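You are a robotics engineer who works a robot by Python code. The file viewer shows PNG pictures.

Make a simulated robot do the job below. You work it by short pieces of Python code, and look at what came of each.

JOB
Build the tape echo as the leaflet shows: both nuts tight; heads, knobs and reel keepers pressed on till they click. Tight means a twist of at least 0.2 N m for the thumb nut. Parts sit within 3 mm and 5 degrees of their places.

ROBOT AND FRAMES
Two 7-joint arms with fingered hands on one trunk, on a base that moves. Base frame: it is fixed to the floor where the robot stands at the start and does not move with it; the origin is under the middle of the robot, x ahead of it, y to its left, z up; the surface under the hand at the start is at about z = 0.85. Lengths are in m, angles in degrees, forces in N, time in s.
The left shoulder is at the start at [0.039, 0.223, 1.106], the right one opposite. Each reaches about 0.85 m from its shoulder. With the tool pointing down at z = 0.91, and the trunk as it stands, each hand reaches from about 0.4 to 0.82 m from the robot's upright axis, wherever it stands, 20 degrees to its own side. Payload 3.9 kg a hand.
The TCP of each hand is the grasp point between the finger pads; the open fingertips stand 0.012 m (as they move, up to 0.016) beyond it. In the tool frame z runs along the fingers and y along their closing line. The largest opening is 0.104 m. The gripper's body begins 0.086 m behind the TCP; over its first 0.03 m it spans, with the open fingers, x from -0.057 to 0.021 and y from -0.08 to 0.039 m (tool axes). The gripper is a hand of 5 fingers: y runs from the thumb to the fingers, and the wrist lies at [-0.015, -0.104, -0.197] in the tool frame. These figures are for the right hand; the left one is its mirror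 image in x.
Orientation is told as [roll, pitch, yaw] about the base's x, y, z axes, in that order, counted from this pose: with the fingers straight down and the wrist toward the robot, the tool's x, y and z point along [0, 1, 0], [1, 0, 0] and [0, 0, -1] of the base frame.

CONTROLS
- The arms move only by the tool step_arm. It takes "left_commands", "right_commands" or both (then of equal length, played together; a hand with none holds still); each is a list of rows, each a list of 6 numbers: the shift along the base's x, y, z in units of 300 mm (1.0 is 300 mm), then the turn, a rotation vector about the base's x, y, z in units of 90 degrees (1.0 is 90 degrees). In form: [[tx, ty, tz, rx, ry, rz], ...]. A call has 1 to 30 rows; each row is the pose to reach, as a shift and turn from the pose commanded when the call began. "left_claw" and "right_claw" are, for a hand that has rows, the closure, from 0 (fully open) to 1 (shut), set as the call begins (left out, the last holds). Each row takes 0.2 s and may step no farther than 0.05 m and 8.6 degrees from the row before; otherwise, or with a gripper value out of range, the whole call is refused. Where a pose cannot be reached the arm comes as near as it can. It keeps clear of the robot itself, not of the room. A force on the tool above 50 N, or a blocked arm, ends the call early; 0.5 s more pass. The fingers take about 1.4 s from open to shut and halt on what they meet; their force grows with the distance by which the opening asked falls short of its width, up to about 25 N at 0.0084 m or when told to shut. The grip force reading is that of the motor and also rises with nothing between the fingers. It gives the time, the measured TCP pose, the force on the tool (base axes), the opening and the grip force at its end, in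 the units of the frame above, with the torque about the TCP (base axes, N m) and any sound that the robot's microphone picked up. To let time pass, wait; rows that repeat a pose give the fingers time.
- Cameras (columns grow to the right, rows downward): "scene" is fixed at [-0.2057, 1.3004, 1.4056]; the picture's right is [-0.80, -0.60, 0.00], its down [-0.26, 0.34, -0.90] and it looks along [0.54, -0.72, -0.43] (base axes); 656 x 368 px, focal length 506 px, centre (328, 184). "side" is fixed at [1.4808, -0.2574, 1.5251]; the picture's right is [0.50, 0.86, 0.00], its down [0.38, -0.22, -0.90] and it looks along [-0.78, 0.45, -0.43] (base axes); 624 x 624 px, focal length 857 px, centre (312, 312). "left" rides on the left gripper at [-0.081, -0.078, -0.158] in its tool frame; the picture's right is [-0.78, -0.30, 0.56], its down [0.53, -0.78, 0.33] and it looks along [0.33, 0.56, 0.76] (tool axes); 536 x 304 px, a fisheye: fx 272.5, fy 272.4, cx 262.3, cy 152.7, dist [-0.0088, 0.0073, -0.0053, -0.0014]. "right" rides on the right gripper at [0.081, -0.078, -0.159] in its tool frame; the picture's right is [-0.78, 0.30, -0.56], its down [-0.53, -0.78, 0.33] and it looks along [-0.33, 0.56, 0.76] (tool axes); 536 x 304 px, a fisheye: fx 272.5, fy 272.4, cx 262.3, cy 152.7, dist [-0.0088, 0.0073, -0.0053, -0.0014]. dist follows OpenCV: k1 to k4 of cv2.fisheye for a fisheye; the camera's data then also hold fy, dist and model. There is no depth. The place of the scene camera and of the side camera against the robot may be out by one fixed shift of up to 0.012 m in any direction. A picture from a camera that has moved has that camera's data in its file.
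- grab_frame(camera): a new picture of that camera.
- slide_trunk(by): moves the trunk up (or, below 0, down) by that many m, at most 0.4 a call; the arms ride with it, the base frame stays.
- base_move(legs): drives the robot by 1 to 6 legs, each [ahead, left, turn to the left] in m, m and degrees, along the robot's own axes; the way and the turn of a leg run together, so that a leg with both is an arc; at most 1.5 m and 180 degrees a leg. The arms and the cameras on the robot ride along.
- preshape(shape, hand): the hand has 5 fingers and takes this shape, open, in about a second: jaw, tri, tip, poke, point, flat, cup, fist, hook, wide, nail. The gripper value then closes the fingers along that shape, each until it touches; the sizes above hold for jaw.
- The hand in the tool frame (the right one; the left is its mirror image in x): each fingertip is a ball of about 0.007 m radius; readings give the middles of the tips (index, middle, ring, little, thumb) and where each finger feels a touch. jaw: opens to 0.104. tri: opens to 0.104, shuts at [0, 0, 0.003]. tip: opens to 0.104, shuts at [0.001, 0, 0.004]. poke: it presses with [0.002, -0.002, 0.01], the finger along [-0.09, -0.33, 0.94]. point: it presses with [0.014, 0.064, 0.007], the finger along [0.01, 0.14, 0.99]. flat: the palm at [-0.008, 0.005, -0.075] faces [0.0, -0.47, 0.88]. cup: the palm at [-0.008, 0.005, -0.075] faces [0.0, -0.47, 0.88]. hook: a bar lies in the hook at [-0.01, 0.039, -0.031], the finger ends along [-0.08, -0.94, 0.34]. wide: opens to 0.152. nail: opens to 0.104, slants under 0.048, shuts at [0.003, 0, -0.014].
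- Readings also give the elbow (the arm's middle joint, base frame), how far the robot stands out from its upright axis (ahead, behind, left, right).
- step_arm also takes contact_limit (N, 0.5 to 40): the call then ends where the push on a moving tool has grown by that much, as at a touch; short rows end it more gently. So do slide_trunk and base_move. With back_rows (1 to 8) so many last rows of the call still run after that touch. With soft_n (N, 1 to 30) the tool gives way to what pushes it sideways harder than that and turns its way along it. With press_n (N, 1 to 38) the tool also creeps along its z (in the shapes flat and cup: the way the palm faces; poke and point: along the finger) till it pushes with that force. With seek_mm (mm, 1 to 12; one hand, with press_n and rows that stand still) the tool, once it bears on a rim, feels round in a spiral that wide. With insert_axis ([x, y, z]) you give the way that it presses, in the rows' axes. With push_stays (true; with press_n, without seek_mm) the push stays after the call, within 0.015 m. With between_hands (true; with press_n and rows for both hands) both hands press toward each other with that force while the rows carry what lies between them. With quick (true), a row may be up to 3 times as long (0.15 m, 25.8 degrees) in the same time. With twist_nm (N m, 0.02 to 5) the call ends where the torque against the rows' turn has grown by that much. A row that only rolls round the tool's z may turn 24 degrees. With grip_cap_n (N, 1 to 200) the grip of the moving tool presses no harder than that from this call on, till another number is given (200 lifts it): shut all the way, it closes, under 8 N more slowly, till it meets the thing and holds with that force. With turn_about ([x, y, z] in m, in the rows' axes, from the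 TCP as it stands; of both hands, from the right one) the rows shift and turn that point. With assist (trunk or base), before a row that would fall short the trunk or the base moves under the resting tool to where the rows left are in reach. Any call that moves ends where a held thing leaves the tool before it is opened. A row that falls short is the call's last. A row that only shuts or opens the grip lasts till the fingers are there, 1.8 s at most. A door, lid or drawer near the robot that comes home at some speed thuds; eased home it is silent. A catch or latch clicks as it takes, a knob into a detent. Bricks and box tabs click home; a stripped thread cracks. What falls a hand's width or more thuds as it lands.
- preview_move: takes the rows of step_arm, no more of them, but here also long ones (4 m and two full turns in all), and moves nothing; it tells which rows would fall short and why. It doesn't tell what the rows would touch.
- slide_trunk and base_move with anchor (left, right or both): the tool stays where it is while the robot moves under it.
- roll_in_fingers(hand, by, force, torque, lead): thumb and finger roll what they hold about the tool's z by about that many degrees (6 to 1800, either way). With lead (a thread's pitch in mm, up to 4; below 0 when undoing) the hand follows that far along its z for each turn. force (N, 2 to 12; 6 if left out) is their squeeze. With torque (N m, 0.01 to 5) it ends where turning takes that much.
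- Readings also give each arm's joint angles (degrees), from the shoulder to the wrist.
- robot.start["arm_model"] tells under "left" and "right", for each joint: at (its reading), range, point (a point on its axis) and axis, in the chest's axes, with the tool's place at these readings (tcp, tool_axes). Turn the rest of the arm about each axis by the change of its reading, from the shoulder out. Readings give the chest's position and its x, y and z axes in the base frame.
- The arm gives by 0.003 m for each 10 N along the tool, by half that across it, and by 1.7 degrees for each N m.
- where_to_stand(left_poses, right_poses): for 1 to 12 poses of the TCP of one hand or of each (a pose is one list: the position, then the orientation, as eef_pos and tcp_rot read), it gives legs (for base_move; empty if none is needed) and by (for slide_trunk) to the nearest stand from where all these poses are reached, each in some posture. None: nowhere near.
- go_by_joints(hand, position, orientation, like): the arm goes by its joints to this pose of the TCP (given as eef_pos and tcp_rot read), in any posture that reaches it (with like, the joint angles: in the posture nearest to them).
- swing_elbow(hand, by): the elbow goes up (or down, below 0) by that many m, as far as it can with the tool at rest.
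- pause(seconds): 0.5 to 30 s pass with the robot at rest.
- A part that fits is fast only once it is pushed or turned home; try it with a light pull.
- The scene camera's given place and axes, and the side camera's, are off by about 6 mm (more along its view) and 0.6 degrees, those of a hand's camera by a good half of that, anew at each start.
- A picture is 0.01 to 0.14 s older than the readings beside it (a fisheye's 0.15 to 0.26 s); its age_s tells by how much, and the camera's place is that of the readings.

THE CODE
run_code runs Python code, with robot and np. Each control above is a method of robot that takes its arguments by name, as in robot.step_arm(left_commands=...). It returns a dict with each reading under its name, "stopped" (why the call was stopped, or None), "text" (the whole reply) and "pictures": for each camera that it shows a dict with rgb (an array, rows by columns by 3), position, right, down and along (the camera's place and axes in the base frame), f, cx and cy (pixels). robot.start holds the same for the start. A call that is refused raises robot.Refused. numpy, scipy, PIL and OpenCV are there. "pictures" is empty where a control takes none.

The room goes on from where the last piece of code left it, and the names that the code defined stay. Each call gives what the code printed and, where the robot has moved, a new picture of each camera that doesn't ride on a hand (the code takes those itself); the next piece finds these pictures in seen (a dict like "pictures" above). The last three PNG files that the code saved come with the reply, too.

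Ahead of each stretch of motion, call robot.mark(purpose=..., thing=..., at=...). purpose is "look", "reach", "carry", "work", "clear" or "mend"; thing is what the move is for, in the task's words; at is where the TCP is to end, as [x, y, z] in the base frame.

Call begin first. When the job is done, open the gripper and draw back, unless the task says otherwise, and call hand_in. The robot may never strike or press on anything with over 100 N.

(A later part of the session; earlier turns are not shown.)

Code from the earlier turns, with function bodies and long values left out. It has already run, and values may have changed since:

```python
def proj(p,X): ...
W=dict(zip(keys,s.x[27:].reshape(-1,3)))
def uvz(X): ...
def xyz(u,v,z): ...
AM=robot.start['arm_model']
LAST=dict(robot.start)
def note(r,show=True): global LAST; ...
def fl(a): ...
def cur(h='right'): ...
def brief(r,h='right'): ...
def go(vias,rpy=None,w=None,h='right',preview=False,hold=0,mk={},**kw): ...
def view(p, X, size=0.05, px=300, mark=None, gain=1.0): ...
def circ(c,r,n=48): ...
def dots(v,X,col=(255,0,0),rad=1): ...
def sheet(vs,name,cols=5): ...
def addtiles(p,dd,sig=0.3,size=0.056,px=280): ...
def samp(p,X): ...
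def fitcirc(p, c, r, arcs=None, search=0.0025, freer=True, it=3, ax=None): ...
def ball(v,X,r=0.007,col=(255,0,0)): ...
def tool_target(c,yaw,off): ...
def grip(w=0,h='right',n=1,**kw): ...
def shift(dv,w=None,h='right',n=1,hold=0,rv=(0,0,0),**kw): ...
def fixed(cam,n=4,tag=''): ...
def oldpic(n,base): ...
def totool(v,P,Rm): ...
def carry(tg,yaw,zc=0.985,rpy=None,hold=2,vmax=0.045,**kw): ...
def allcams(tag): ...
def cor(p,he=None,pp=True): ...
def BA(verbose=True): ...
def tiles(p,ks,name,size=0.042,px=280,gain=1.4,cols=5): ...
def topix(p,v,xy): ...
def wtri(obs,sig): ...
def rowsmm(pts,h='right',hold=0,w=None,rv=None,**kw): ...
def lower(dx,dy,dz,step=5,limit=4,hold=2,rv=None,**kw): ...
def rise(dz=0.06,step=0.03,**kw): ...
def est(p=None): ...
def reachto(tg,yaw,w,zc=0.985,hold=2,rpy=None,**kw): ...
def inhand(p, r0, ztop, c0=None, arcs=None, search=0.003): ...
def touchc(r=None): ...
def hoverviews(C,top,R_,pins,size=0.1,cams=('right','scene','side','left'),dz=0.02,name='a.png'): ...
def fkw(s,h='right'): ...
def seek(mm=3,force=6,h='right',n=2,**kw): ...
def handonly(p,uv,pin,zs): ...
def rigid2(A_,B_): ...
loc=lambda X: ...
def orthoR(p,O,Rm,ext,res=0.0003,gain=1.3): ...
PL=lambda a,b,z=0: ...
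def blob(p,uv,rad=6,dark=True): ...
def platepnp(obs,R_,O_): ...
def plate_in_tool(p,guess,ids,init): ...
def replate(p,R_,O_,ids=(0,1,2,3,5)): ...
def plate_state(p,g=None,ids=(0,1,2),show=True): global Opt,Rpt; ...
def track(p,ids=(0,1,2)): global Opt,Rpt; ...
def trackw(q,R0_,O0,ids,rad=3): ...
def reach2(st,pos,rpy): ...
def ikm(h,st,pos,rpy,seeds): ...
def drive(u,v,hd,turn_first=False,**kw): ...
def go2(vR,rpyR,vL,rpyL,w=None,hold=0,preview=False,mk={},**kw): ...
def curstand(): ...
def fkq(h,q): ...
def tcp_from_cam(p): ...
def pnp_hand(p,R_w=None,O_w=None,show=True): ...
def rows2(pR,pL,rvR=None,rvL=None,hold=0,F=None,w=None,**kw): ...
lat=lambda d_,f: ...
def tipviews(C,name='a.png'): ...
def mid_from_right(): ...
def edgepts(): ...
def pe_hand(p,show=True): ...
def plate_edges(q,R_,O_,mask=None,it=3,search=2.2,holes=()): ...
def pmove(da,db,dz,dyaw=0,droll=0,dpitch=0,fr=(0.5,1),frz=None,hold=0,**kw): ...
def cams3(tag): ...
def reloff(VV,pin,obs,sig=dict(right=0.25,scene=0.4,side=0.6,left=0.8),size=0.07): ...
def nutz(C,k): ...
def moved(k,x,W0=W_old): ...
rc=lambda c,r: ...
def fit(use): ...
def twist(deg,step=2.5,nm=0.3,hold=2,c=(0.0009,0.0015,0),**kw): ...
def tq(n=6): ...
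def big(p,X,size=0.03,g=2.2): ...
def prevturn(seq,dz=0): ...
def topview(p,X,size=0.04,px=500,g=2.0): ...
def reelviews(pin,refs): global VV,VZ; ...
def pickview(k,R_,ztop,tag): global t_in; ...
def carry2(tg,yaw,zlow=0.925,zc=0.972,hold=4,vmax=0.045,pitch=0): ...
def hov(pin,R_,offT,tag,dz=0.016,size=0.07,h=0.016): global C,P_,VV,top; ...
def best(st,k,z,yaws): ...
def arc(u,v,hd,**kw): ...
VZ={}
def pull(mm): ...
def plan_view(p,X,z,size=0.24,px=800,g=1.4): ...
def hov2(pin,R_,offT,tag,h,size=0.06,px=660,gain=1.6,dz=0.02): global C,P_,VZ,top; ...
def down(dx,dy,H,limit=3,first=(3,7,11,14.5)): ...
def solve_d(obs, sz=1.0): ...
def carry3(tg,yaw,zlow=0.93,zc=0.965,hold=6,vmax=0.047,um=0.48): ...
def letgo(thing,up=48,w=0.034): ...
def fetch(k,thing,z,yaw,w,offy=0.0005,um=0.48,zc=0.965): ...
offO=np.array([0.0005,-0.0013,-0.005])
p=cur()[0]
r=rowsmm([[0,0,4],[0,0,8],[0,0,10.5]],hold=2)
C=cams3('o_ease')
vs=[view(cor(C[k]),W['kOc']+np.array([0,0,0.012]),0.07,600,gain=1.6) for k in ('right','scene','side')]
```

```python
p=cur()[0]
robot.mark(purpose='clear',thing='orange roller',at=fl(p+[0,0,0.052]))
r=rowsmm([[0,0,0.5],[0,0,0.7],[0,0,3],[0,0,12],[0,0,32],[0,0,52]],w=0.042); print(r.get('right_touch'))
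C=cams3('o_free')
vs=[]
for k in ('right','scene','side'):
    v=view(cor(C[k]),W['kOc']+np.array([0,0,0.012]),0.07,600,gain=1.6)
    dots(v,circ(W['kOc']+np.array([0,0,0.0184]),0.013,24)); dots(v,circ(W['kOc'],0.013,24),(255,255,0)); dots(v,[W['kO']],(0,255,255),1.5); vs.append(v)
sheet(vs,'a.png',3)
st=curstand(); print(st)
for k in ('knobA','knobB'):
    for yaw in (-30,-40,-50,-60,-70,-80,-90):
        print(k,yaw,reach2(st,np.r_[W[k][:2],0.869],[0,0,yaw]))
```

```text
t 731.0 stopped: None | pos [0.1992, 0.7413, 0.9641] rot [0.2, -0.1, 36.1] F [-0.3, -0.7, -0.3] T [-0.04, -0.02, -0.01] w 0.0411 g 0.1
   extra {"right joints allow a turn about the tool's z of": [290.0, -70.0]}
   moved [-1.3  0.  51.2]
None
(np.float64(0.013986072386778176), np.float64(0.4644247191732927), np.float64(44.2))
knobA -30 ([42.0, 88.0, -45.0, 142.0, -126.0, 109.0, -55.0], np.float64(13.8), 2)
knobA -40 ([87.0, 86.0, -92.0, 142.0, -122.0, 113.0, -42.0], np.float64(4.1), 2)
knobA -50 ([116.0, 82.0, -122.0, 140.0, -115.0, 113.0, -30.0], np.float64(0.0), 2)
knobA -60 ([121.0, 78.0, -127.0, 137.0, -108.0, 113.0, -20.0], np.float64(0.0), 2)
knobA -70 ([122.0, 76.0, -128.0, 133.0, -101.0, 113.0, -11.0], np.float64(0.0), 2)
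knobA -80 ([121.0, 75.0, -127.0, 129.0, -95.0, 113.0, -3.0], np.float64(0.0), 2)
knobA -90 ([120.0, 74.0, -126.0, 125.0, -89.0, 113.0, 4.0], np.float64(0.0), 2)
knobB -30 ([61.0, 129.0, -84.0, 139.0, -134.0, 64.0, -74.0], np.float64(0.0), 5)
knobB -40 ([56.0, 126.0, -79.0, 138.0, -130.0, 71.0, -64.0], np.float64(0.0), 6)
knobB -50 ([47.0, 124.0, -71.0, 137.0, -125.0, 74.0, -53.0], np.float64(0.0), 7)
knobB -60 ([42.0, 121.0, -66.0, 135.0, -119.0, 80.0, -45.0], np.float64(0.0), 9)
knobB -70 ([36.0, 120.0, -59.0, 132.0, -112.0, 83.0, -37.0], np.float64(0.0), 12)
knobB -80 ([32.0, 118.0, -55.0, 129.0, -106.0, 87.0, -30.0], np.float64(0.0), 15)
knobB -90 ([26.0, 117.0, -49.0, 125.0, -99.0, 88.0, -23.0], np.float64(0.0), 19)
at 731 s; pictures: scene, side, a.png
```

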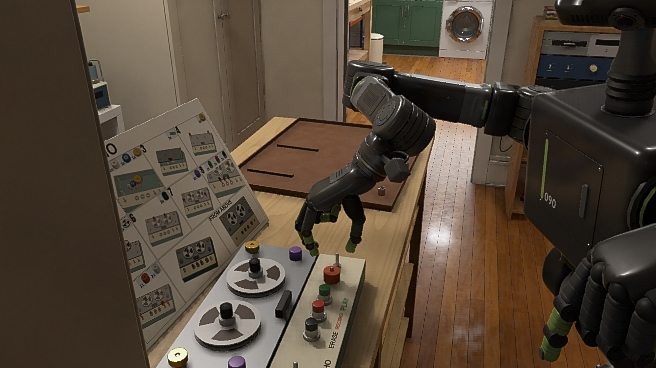

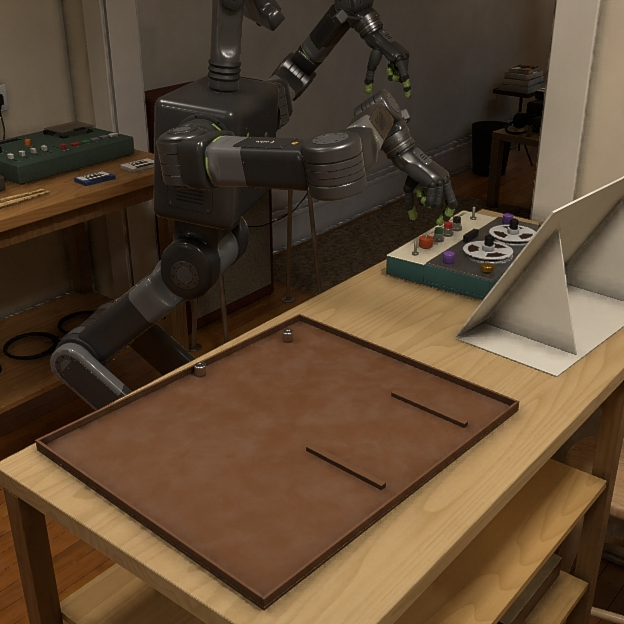

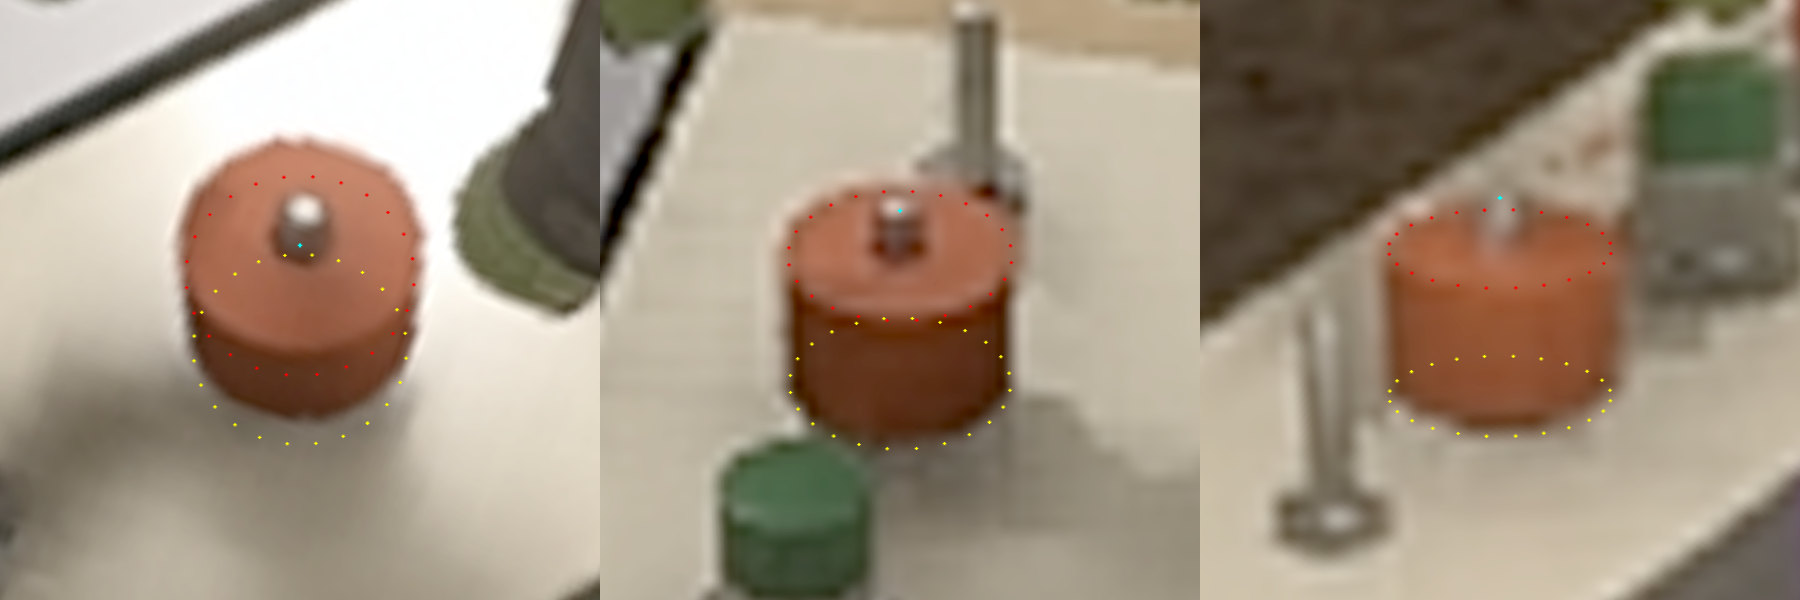

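```python
print(LAST['right_joint angles'])
mk=dict(rspan=(0.03,0.85),blend=0.05)
for k,yaws in (('knobA',(-50,-60,-70,-80)),('knobB',(-60,-70))):
    for yaw in yaws:
        tg=tool_target(np.r_[W[k][:2],0.8695],yaw,[0,0.0005,0])
        vias=[xyz(0.48,0.46,0.965),np.r_[tg[:2],0.935],tg]
        print(k,yaw); t=go(vias,[0,0,yaw],preview=True,mk=mk)
vs=[]
for k in ('knobA','knobB'):
    for c in ('scene','side'):
        v=view(cor(C[c]),np.array(W[k])-[0,0,0.009],0.06,450,gain=1.8)
        dots(v,circ(np.array(W[k]),0.009,24)); dots(v,circ(np.array(W[k])-[0,0,0.018],0.009,24),(255,255,0)); vs.append(v)
sheet(vs,'a.png',4)
```

```text
[103.0, 23.1, -86.3, 115.1, -118.2, 98.5, -83.3]
knobA -50
18 rows; every row is in reach
right fingertips at the last pose, as now bent (base frame): [[0.368, 0.331, 0.864], [0.355, 0.32, 0.865], [0.32, 0.336, 0.925], [0.31, 0.33, 0.931], [0.324, 0.369, 0.866]]
knobA -60
19 rows; every row is in reach
right fingertips at the last pose, as now bent (base frame): [[0.365, 0.327, 0.864], [0.35, 0.318, 0.865], [0.318, 0.34, 0.925], [0.308, 0.336, 0.931], [0.329, 0.372, 0.866]]
knobA -70
21 rows; every row is in reach
right fingertips at the last pose, as now bent (base frame): [[0.361, 0.323, 0.864], [0.345, 0.318, 0.865], [0.318, 0.345, 0.925], [0.306, 0.343, 0.931], [0.333, 0.374, 0.866]]
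knobA -80
22 rows; every row is in reach
right fingertips at the last pose, as now bent (base frame): [[0.357, 0.321, 0.864], [0.34, 0.318, 0.865], [0.318, 0.349, 0.925], [0.306, 0.349, 0.931], [0.338, 0.375, 0.866]]
knobB -60
19 rows; right hand would fall short: row 12, 13, 14, 15, 16, 17, 18, 19 (row 12: joint 3, 4, 6 at its end (1 is at the shoulder); short by 0.014 m and 2.0 degrees; another posture of the arm reaches the last pose; with assist the robot looks for a place from which the rows are in reach)
right fingertips at the last pose, as now bent (base frame): [[0.396, 0.153, 0.864], [0.382, 0.144, 0.865], [0.35, 0.166, 0.925], [0.339, 0.162, 0.931], [0.36, 0.198, 0.866]]
knobB -70
21 rows; right hand would fall short: row 14, 15, 16, 17, 18, 19, 20, 21 (row 14: joint 3, 6 at its end (1 is at the shoulder); short by 0.038 m and 7.0 degrees; another posture of the arm reaches the last pose; with assist the robot looks for a place from which the rows are in reach)
right fingertips at the last pose, as now bent (base frame): [[0.393, 0.149, 0.864], [0.377, 0.143, 0.865], [0.349, 0.17, 0.925], [0.338, 0.169, 0.931], [0.365, 0.2, 0.866]]
at 731 s; pictures: scene, side, a.png
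```

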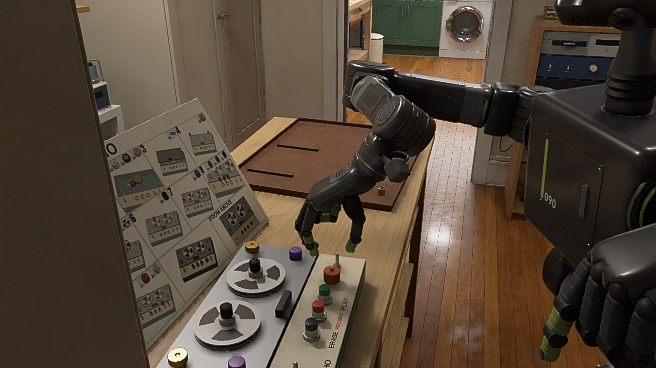

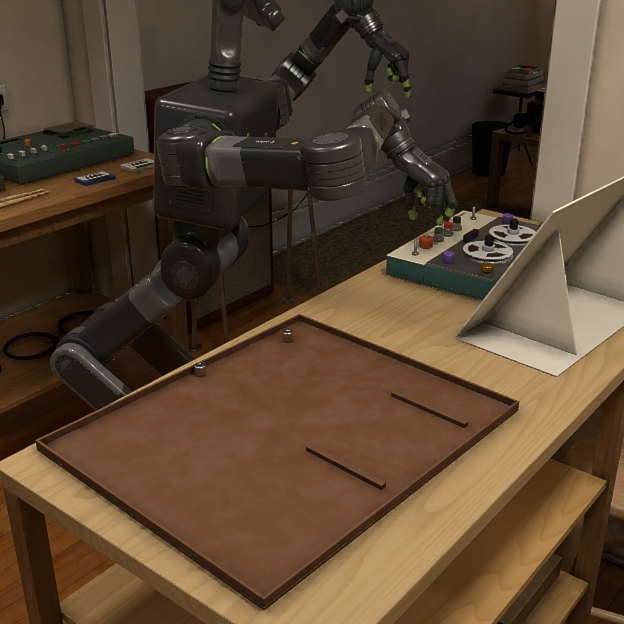

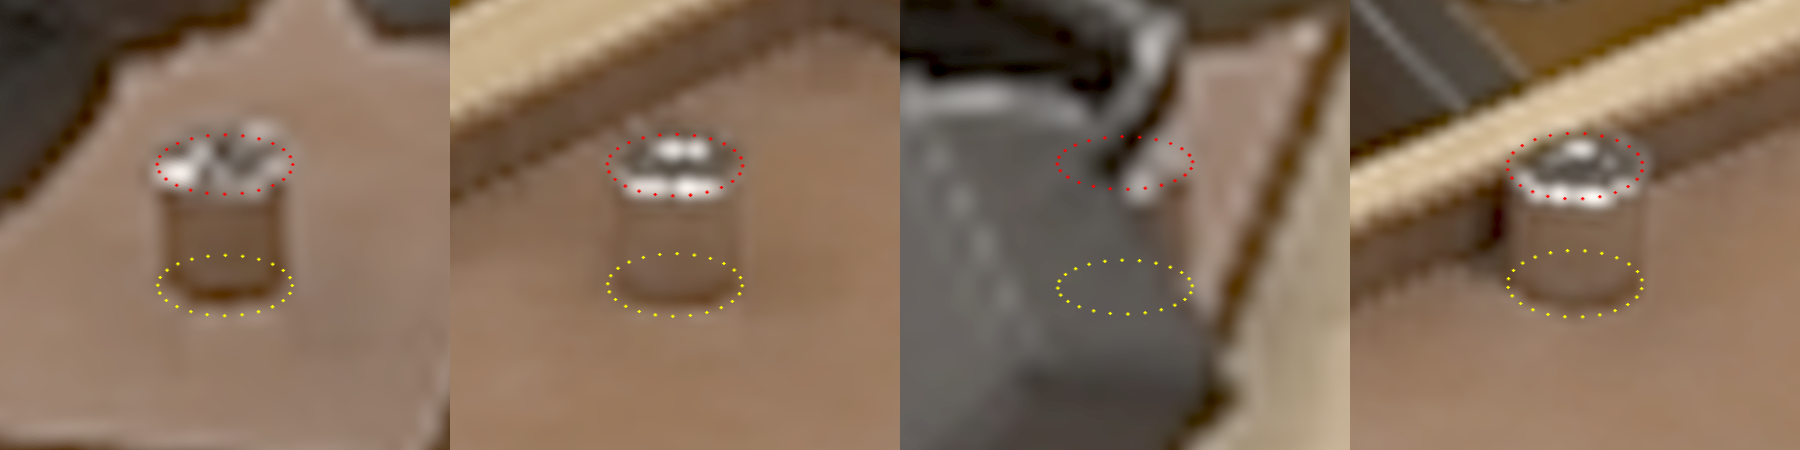

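```python
tg=tool_target(np.r_[W['knobA'][:2],0.8695],-50,[0,0.0005,0])
robot.mark(purpose='reach',thing='silver roller (left)',at=fl(tg))
r=note(robot.preshape(shape='tip',hand='right')); brief(r)
r=fetch('knobA','silver roller (left)',0.8695,-50,0.034)
if r is not None: print(pickview('knobA',0.009,0.8719,'sA_pick'))
```

```text
t 731.9 stopped: None | pos [0.1995, 0.7412, 0.9638] rot [0.3, -0.1, 35.9] F [-0.3, 0.3, -0.5] T [-0.01, -0.01, 0.0] w 0.0998 g 0.1
([117.0, 82.0, -122.0, 140.0, -115.0, 113.0, -30.0], np.float64(0.0), 2)
17 rows; every row is in reach
right fingertips at the last pose, as now bent (base frame): [[0.378, 0.306, 0.866], [0.333, 0.344, 0.914], [0.319, 0.336, 0.926], [0.31, 0.33, 0.932], [0.305, 0.392, 0.868]]
t 737.1 stopped: None | pos [0.3422, 0.3473, 0.8692] rot [0.0, 0.0, -49.8] F [-0.1, -0.2, 0.2] T [0.02, -0.01, -0.04] w 0.033 g 0.0
   extra {'left_mean force': [0.1, 0.14, 0.09], 'right_mean force': [-0.17, 0.02, -0.19], "right joints allow a turn about the tool's z of": [240.0, -10.0]}
[130.1, 80.4, -134.6, 139.5, -112.9, 111.3, -30.4] None
top centre [0.343  0.3466 0.8719] r 8.96 e 0.06 in tool [ 0.9  0.9 -3. ]
est [0.342  0.347  0.8691]
[ 0.00085238  0.00094503 -0.00299349]
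at 737 s; pictures: scene, side, a.png
```

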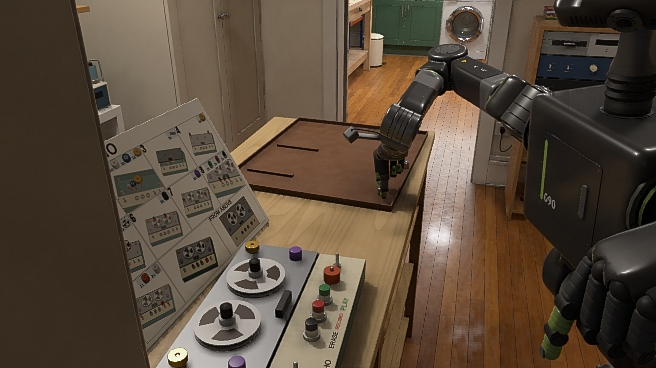

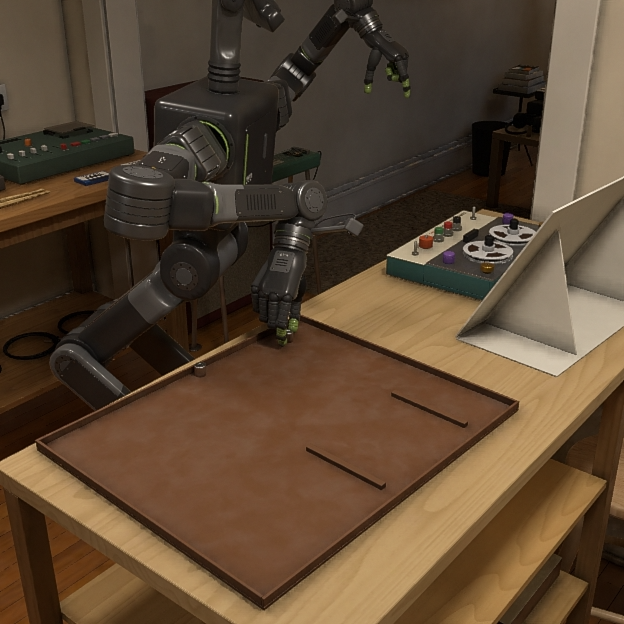

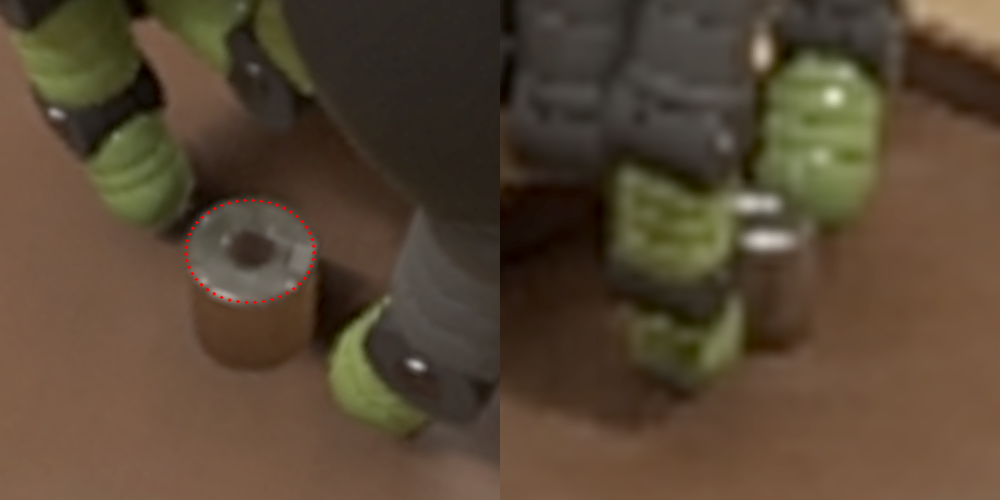

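```python
robot.mark(purpose='reach',thing='silver roller (left)',at=fl(cur()[0]))
r=rowsmm([[0,0,0]],hold=1,w=0.0,grip_cap_n=10); print(r.get('right_touch'))
print(pickview('knobA',0.009,0.8719,'sA_grip'))
offT=t_in.copy()
for yaw in (40,50,60,70):
    tg=tool_target(np.r_[W['kL'][:2],0.9236+0.009+0.018],yaw,offT)
    p0=cur()[0]
    vias=[np.r_[p0[:2],0.93],xyz(0.48,0.48,0.965),np.r_[tg[:2],0.965],tg]
    print(yaw,np.round(tg,4),reach2(curstand(),tg,[0,0,yaw])); go(vias,[0,0,yaw],preview=True,mk=dict(rspan=(0.08,0.85),blend=0.05,vmax=0.047))
```

```text
t 738.8 stopped: None | pos [0.3421, 0.3472, 0.8691] rot [0.0, 0.1, -49.8] F [-0.9, 0.0, -0.7] T [-0.01, 0.0, -0.01] w 0.0128 g 10.0
   extra {'left_mean force': [-0.1, 0.11, 0.09], 'right_mean force': [-0.22, 0.03, -0.02], 'right_touch': [[0.001, 0.0064, 0.0037], None, None, None, [-0.0008, -0.0104, 0.0035]], "right joints allow a turn about the tool's z of": [240.0, -10.0]}
   moved [-0.1 -0.1 -0.1]
[[0.001, 0.0064, 0.0037], None, None, None, [-0.0008, -0.0104, 0.0035]]
top centre [0.3411 0.346  0.8719] r 9.34 e 0.09 in tool [-0.8  0.2 -3.1]
est [0.3418 0.3469 0.8689]
[-0.00084438  0.00020203 -0.00310162]
40 [0.1108 0.9353 0.9475] ([109.0, -14.0, -100.0, 66.0, -110.0, 80.0, -92.0], np.float64(0.0), 9)
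19 rows; every row is in reach
right fingertips at the last pose, as now bent (base frame): [[0.119, 0.942, 0.944], [0.114, 0.927, 1.002], [0.122, 0.911, 1.01], [0.128, 0.902, 1.015], [0.1, 0.925, 0.945]]
50 [0.1107 0.9352 0.9475] ([108.0, -11.0, -99.0, 70.0, -111.0, 75.0, -100.0], np.float64(0.0), 12)
21 rows; every row is in reach
right fingertips at the last pose, as now bent (base frame): [[0.118, 0.944, 0.944], [0.115, 0.927, 1.002], [0.126, 0.913, 1.01], [0.134, 0.905, 1.015], [0.102, 0.923, 0.945]]
60 [0.1107 0.9351 0.9475] ([108.0, -8.0, -98.0, 73.0, -111.0, 69.0, -109.0], np.float64(0.0), 15)
23 rows; every row is in reach
right fingertips at the last pose, as now bent (base frame): [[0.116, 0.944, 0.944], [0.117, 0.928, 1.002], [0.129, 0.916, 1.01], [0.138, 0.91, 1.015], [0.104, 0.921, 0.945]]
70 [0.1107 0.9349 0.9475] ([107.0, -5.0, -97.0, 74.0, -109.0, 64.0, -119.0], np.float64(0.0), 18)
24 rows; every row is in reach
right fingertips at the last pose, as now bent (base frame): [[0.114, 0.945, 0.944], [0.118, 0.929, 1.002], [0.132, 0.919, 1.01], [0.142, 0.914, 1.015], [0.106, 0.92, 0.945]]
at 739 s; pictures: scene, side, a.png
```

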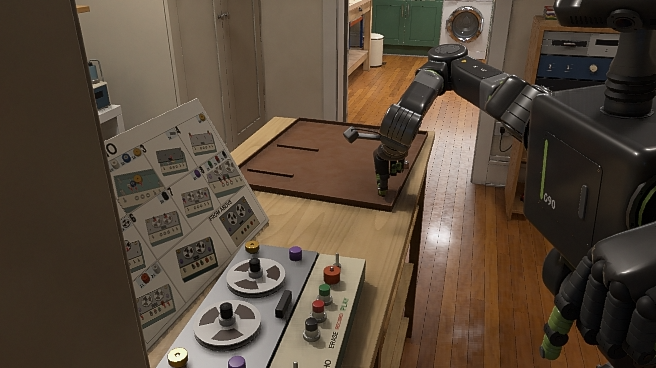

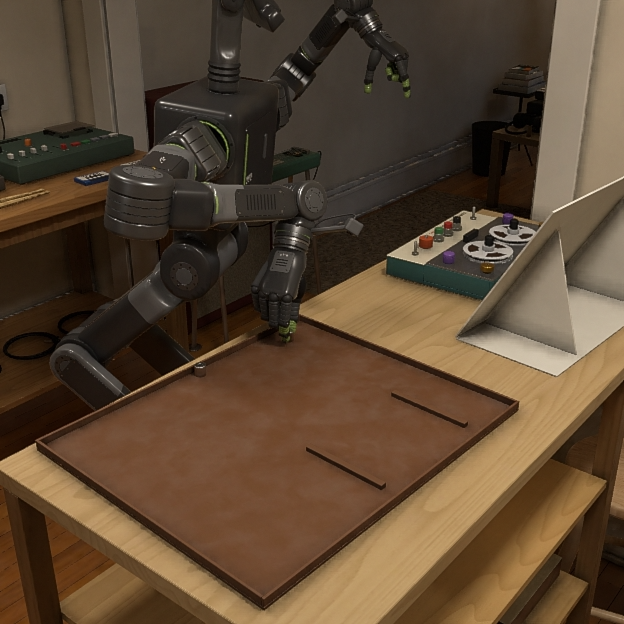

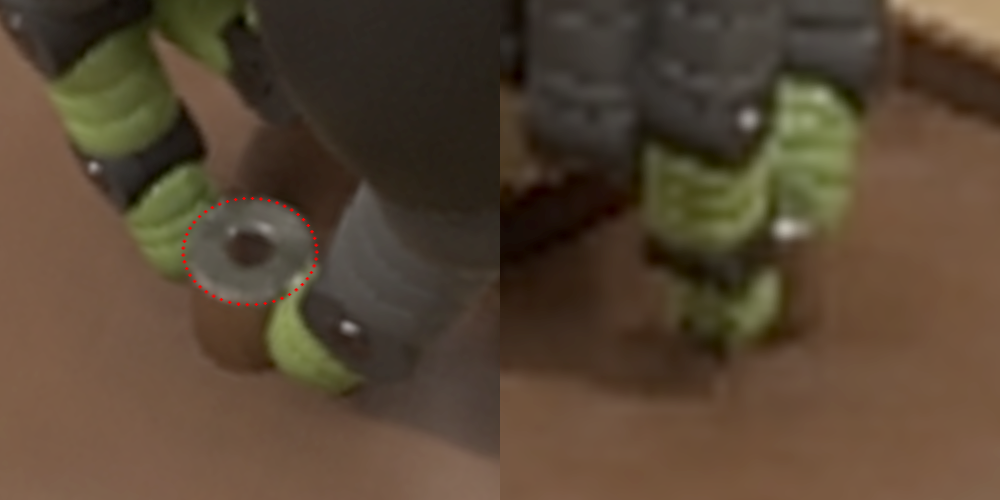

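```python
tg=tool_target(np.r_[W['kL'][:2],0.9236+0.009+0.018],48,offT)
robot.mark(purpose='carry',thing='silver roller (left)',at=fl(tg-[0,0,0.034]))
r=carry3(tg,48)
hov2('kL',0.009,offT,'sA_hov',0.018)
```

```text
20 rows
t 745.1 stopped: None | pos [0.1129, 0.9336, 0.9475] rot [-0.2, -0.1, 48.2] F [1.0, 0.1, 0.5] T [-0.01, -0.08, 0.0] w 0.0107 g 9.7
   extra {'left_mean force': [-0.16, -0.14, 0.02], 'right_mean force': [0.07, -0.08, -0.15], 'right_touch': [[0.0011, 0.0065, 0.0041], None, None, None, [-0.0001, -0.0097, 0.0028]], "right joints allow a turn about the tool's z of": [30.0, -50.0]}
[107.0, -10.1, -96.5, 70.3, -113.4, 77.9, -99.3] [[0.0011, 0.0065, 0.0041], None, None, None, [-0.0001, -0.0097, 0.0028]] None
tcp [0.1129 0.9336 0.9479] top [0.1137 0.9332 0.951 ] pin-top [ -2.2   1.6 -27.4]
right [ 0.04 -1.    0.  ] [ 0.56  0.02 -0.83] [330. 196.] [311. 392.]
scene [-0.74 -0.67  0.  ] [ 0.48 -0.53 -0.7 ] [329. 169.] [335. 408.]
side [ 0.66  0.75 -0.  ] [-0.71  0.63 -0.31] [330. 120.] [327. 397.]
at 745 s; pictures: scene, side, a.png
```

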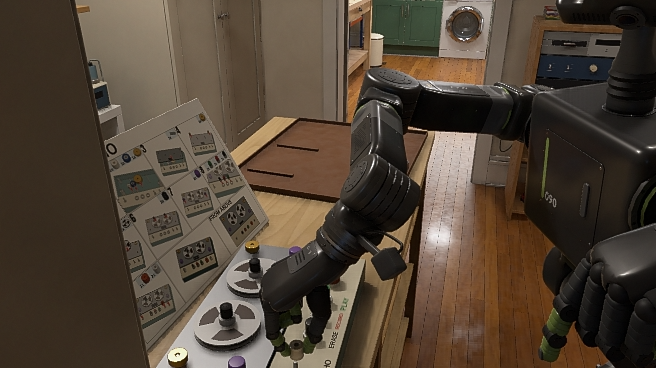

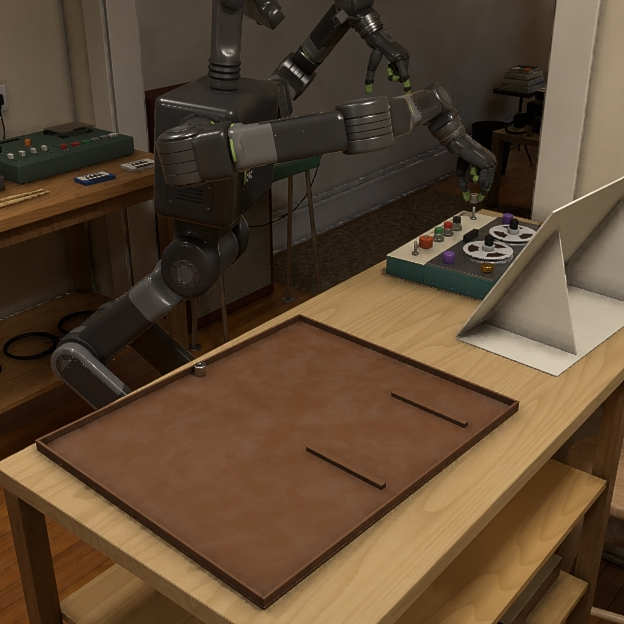

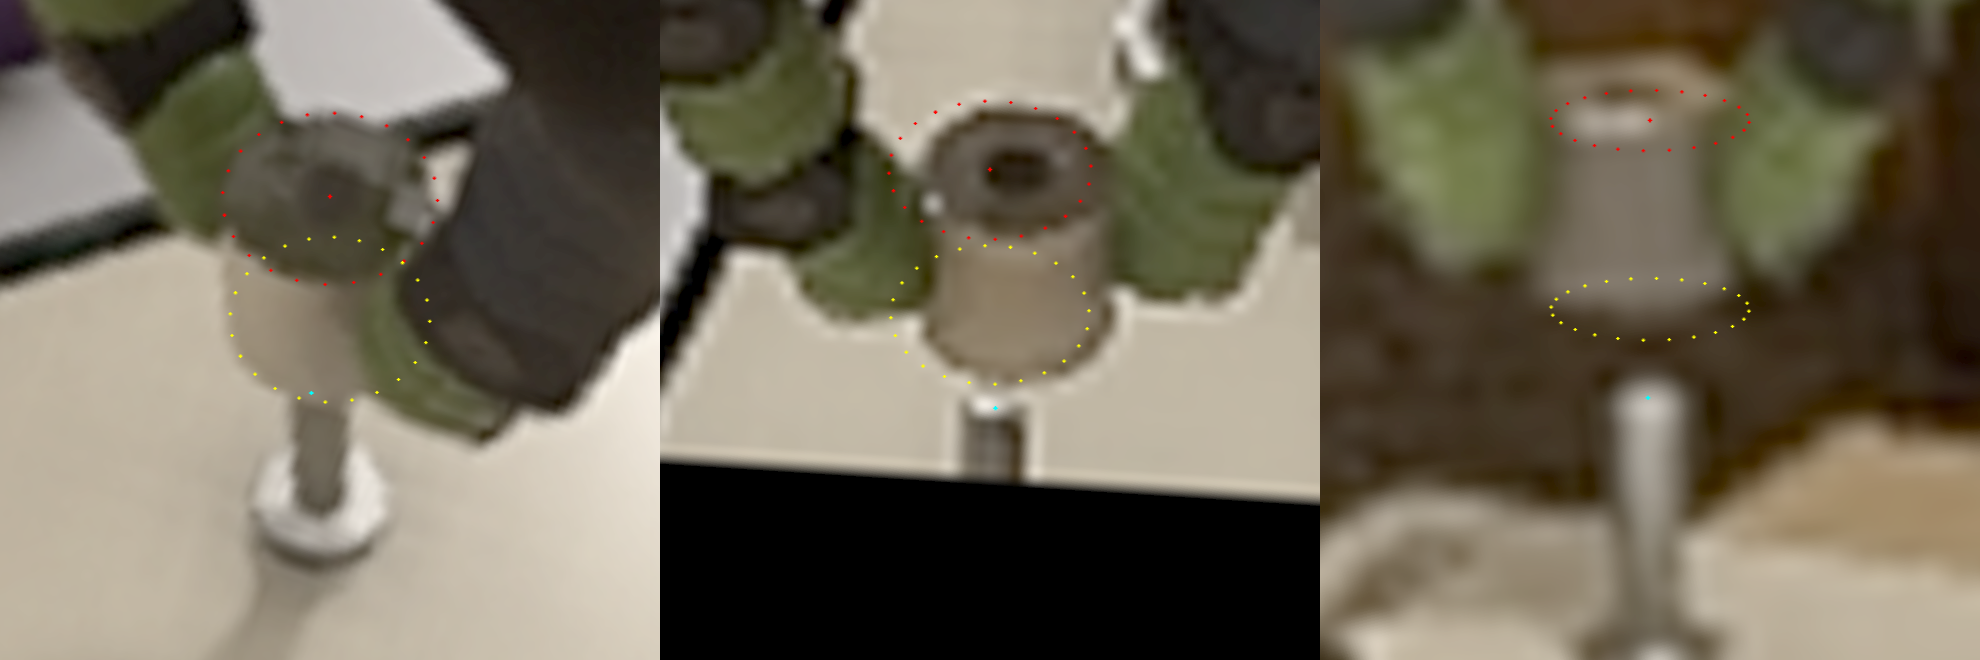

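```python
v=VZ['right']; print(proj(v,W['kLc']))
pn=proj(v,W['kL'])+(np.array([321,497])-proj(v,W['kLc']))
off=reloff(VZ,W['kL'],{'right':((324,197),pn),'scene':((358,171),(334,407)),'side':((313,105),(330,397))},size=0.06)
```

```text
[312.46848894 522.54171799]
part top [0.1099 0.9339 0.9524] res px [[2.81, -1.21], [-3.84, 9.19], [-1.87, -11.48]] sd [0.3  0.18 0.36] offset [  1.59   0.89 -28.83]
at 745 s; pictures: none, as the robot has not moved
```

```python
p=cur()[0]
robot.mark(purpose='carry',thing='silver roller (left)',at=fl(p+[0.0015,0.0007,-0.035]))
r=down(1.3,0.6,38); print(r.get('right_touch'))
hov2('kL',0.009,offT,'sA_dn',0.018,dz=0.008)
```

```text
t 748.2 stopped: stopped in row 13 (right hand): the force on the tool changed by as much as was asked; the commanded pose now lies on the row's line, as far along as the tool got | pos [0.1131, 0.9361, 0.9126] rot [-0.2, -0.1, 48.2] F [0.5, 1.3, 1.2] T [0.05, -0.03, 0.0] w 0.012 g 10.6
   extra {'right_touch': [[0.0009, 0.0082, 0.0038], None, None, None, [-0.0003, -0.0087, 0.0029]], "right joints allow a turn about the tool's z of": [30.0, -50.0], 'stopped in row 13 (right hand)': "the force on the tool changed by as much as was asked; the commanded pose now lies on the row's line, as far along as the tool got"}
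   moved [  0.2   2.5 -34.9]
[[0.0009, 0.0082, 0.0038], None, None, None, [-0.0003, -0.0087, 0.0029]]
tcp [0.1129 0.9352 0.9124] top [0.1136 0.9348 0.9155] pin-top [-2.1 -0.   8. ]
right [ 0.06 -1.    0.  ] [ 0.59  0.03 -0.81] [330. 276.] [328. 238.]
scene [-0.74 -0.67  0.  ] [ 0.47 -0.52 -0.72] [329. 268.] [347. 216.]
side [ 0.66  0.75 -0.  ] [-0.71  0.62 -0.32] [329. 246.] [314. 157.]
at 748 s; pictures: scene, side, a.png
```

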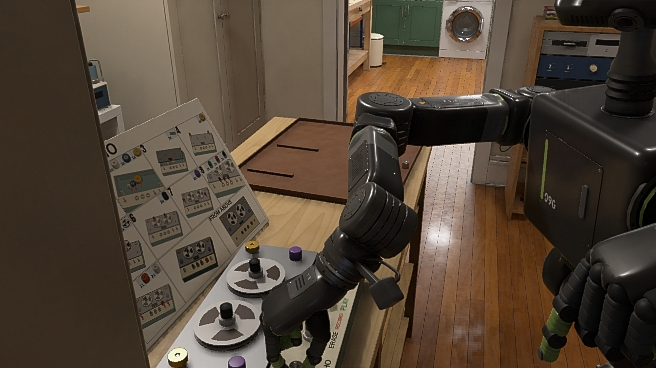

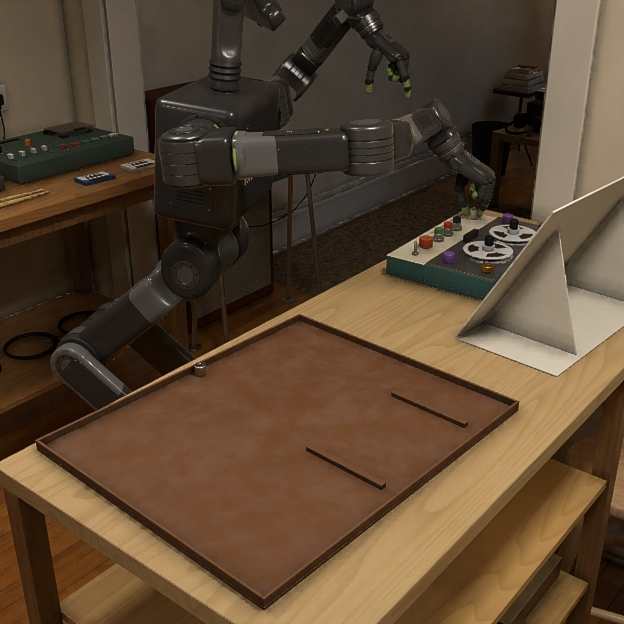

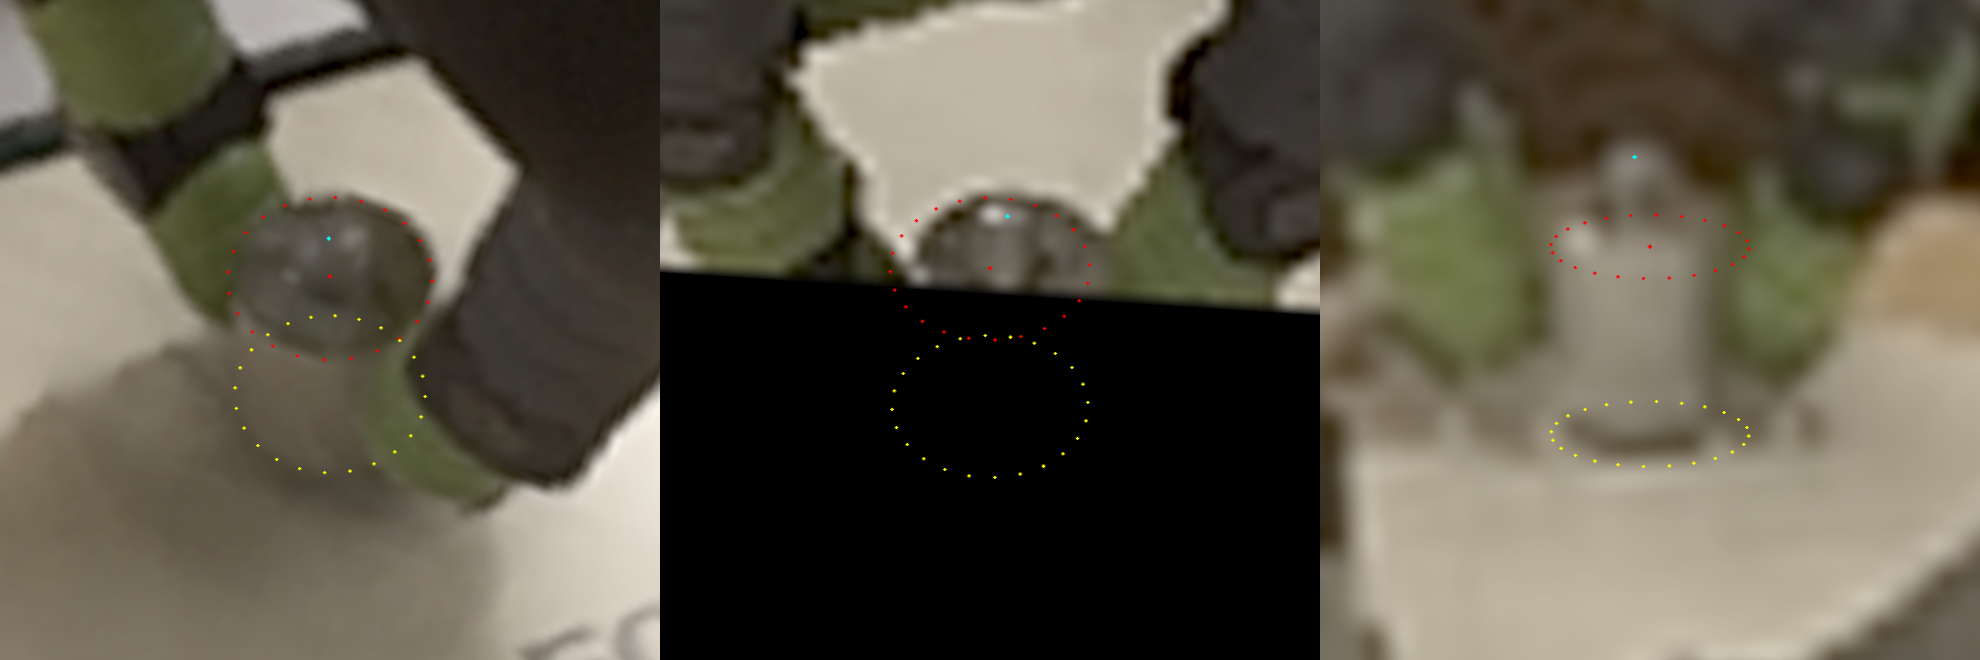

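```python
p=cur()[0]
robot.mark(purpose='work',thing='silver roller (left)',at=fl(p-[0,0,0.001]))
r=rowsmm([[0,0,-2],[0,0,-4],[0,0,-5.5]],hold=2); print(r.get('right_touch')); print([l for l in r['text'].split('\n') if 'heard' in l])
```

```text
t 749.3 stopped: None | pos [0.1126, 0.9353, 0.91] rot [0.0, -0.2, 48.2] F [1.8, 0.5, 8.6] T [0.02, 0.01, -0.02] w 0.0121 g 9.6
   extra {'left_mean force': [0.12, 0.15, -0.37], 'right_mean force': [1.59, 0.35, 8.14], 'right_touch': [[0.0013, 0.0078, 0.0037], None, None, None, [-0.0002, -0.0095, 0.0022]], "right joints allow a turn about the tool's z of": [30.0, -50.0]}
   moved [-0.5 -0.8 -2.6]
[[0.0013, 0.0078, 0.0037], None, None, None, [-0.0002, -0.0095, 0.0022]]
[]
at 749 s; pictures: scene, side
```

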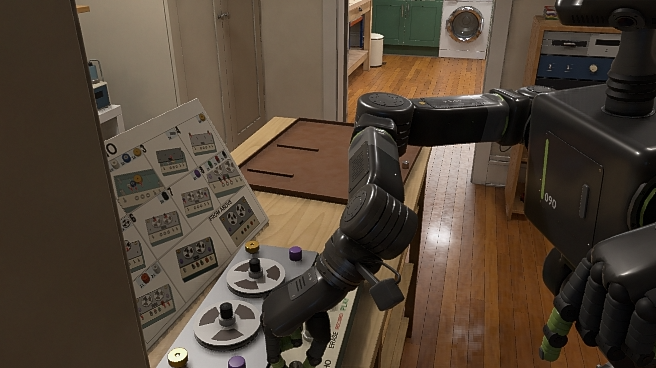

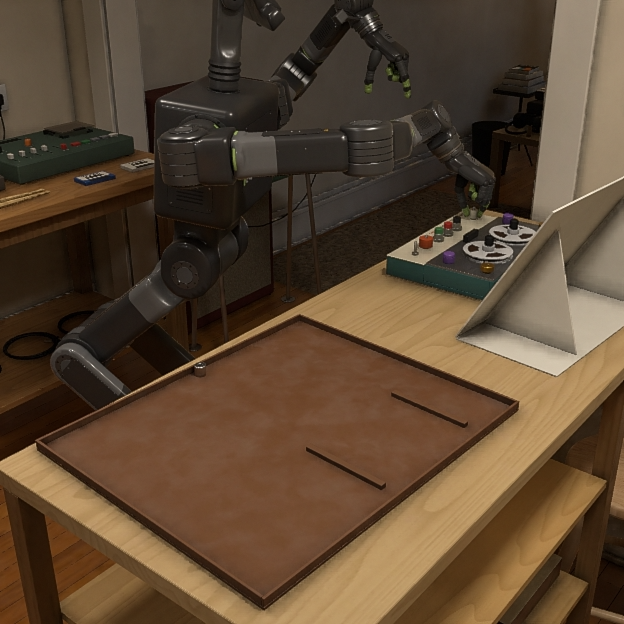

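```python
p=cur()[0]
robot.mark(purpose='clear',thing='silver roller (left)',at=fl(p+[0,0,0.054]))
r=rowsmm([[0,0,4],[0,0,5],[0,0,7],[0,0,16],[0,0,36],[0,0,57]],w=0.032); print(r.get('right_touch'))
C=cams3('sA_free')
vs=[]
for k in ('right','scene','side'):
    v=view(cor(C[k]),np.array(W['kLc'])+np.array([0,0,0.012]),0.07,600,gain=1.6)
    dots(v,circ(np.array(W['kLc'])+np.array([0,0,0.018]),0.009,24)); dots(v,circ(np.array(W['kLc']),0.009,24),(255,255,0)); dots(v,[W['kL']],(0,255,255),1.5); vs.append(v)
sheet(vs,'a.png',3)
print(LAST['right_joint angles'])
print(AM['right']['range'])
```

```text
t 751.0 stopped: None | pos [0.113, 0.9354, 0.966] rot [0.0, -0.2, 48.1] F [-0.4, 0.7, -0.1] T [0.01, 0.01, 0.04] w 0.034 g 0.0
   extra {"right joints allow a turn about the tool's z of": [30.0, -50.0]}
   moved [ 0.4  0.1 56. ]
None
[105.2, -10.0, -90.3, 69.6, -116.9, 82.5, -102.3]
[[-66.0, 170.0], [-23.0, 147.0], [-147.0, 147.0], [2.0, 144.0], [-164.0, 164.0], [-115.0, 115.0], [-172.0, 172.0]]
at 751 s; pictures: scene, side, a.png
```

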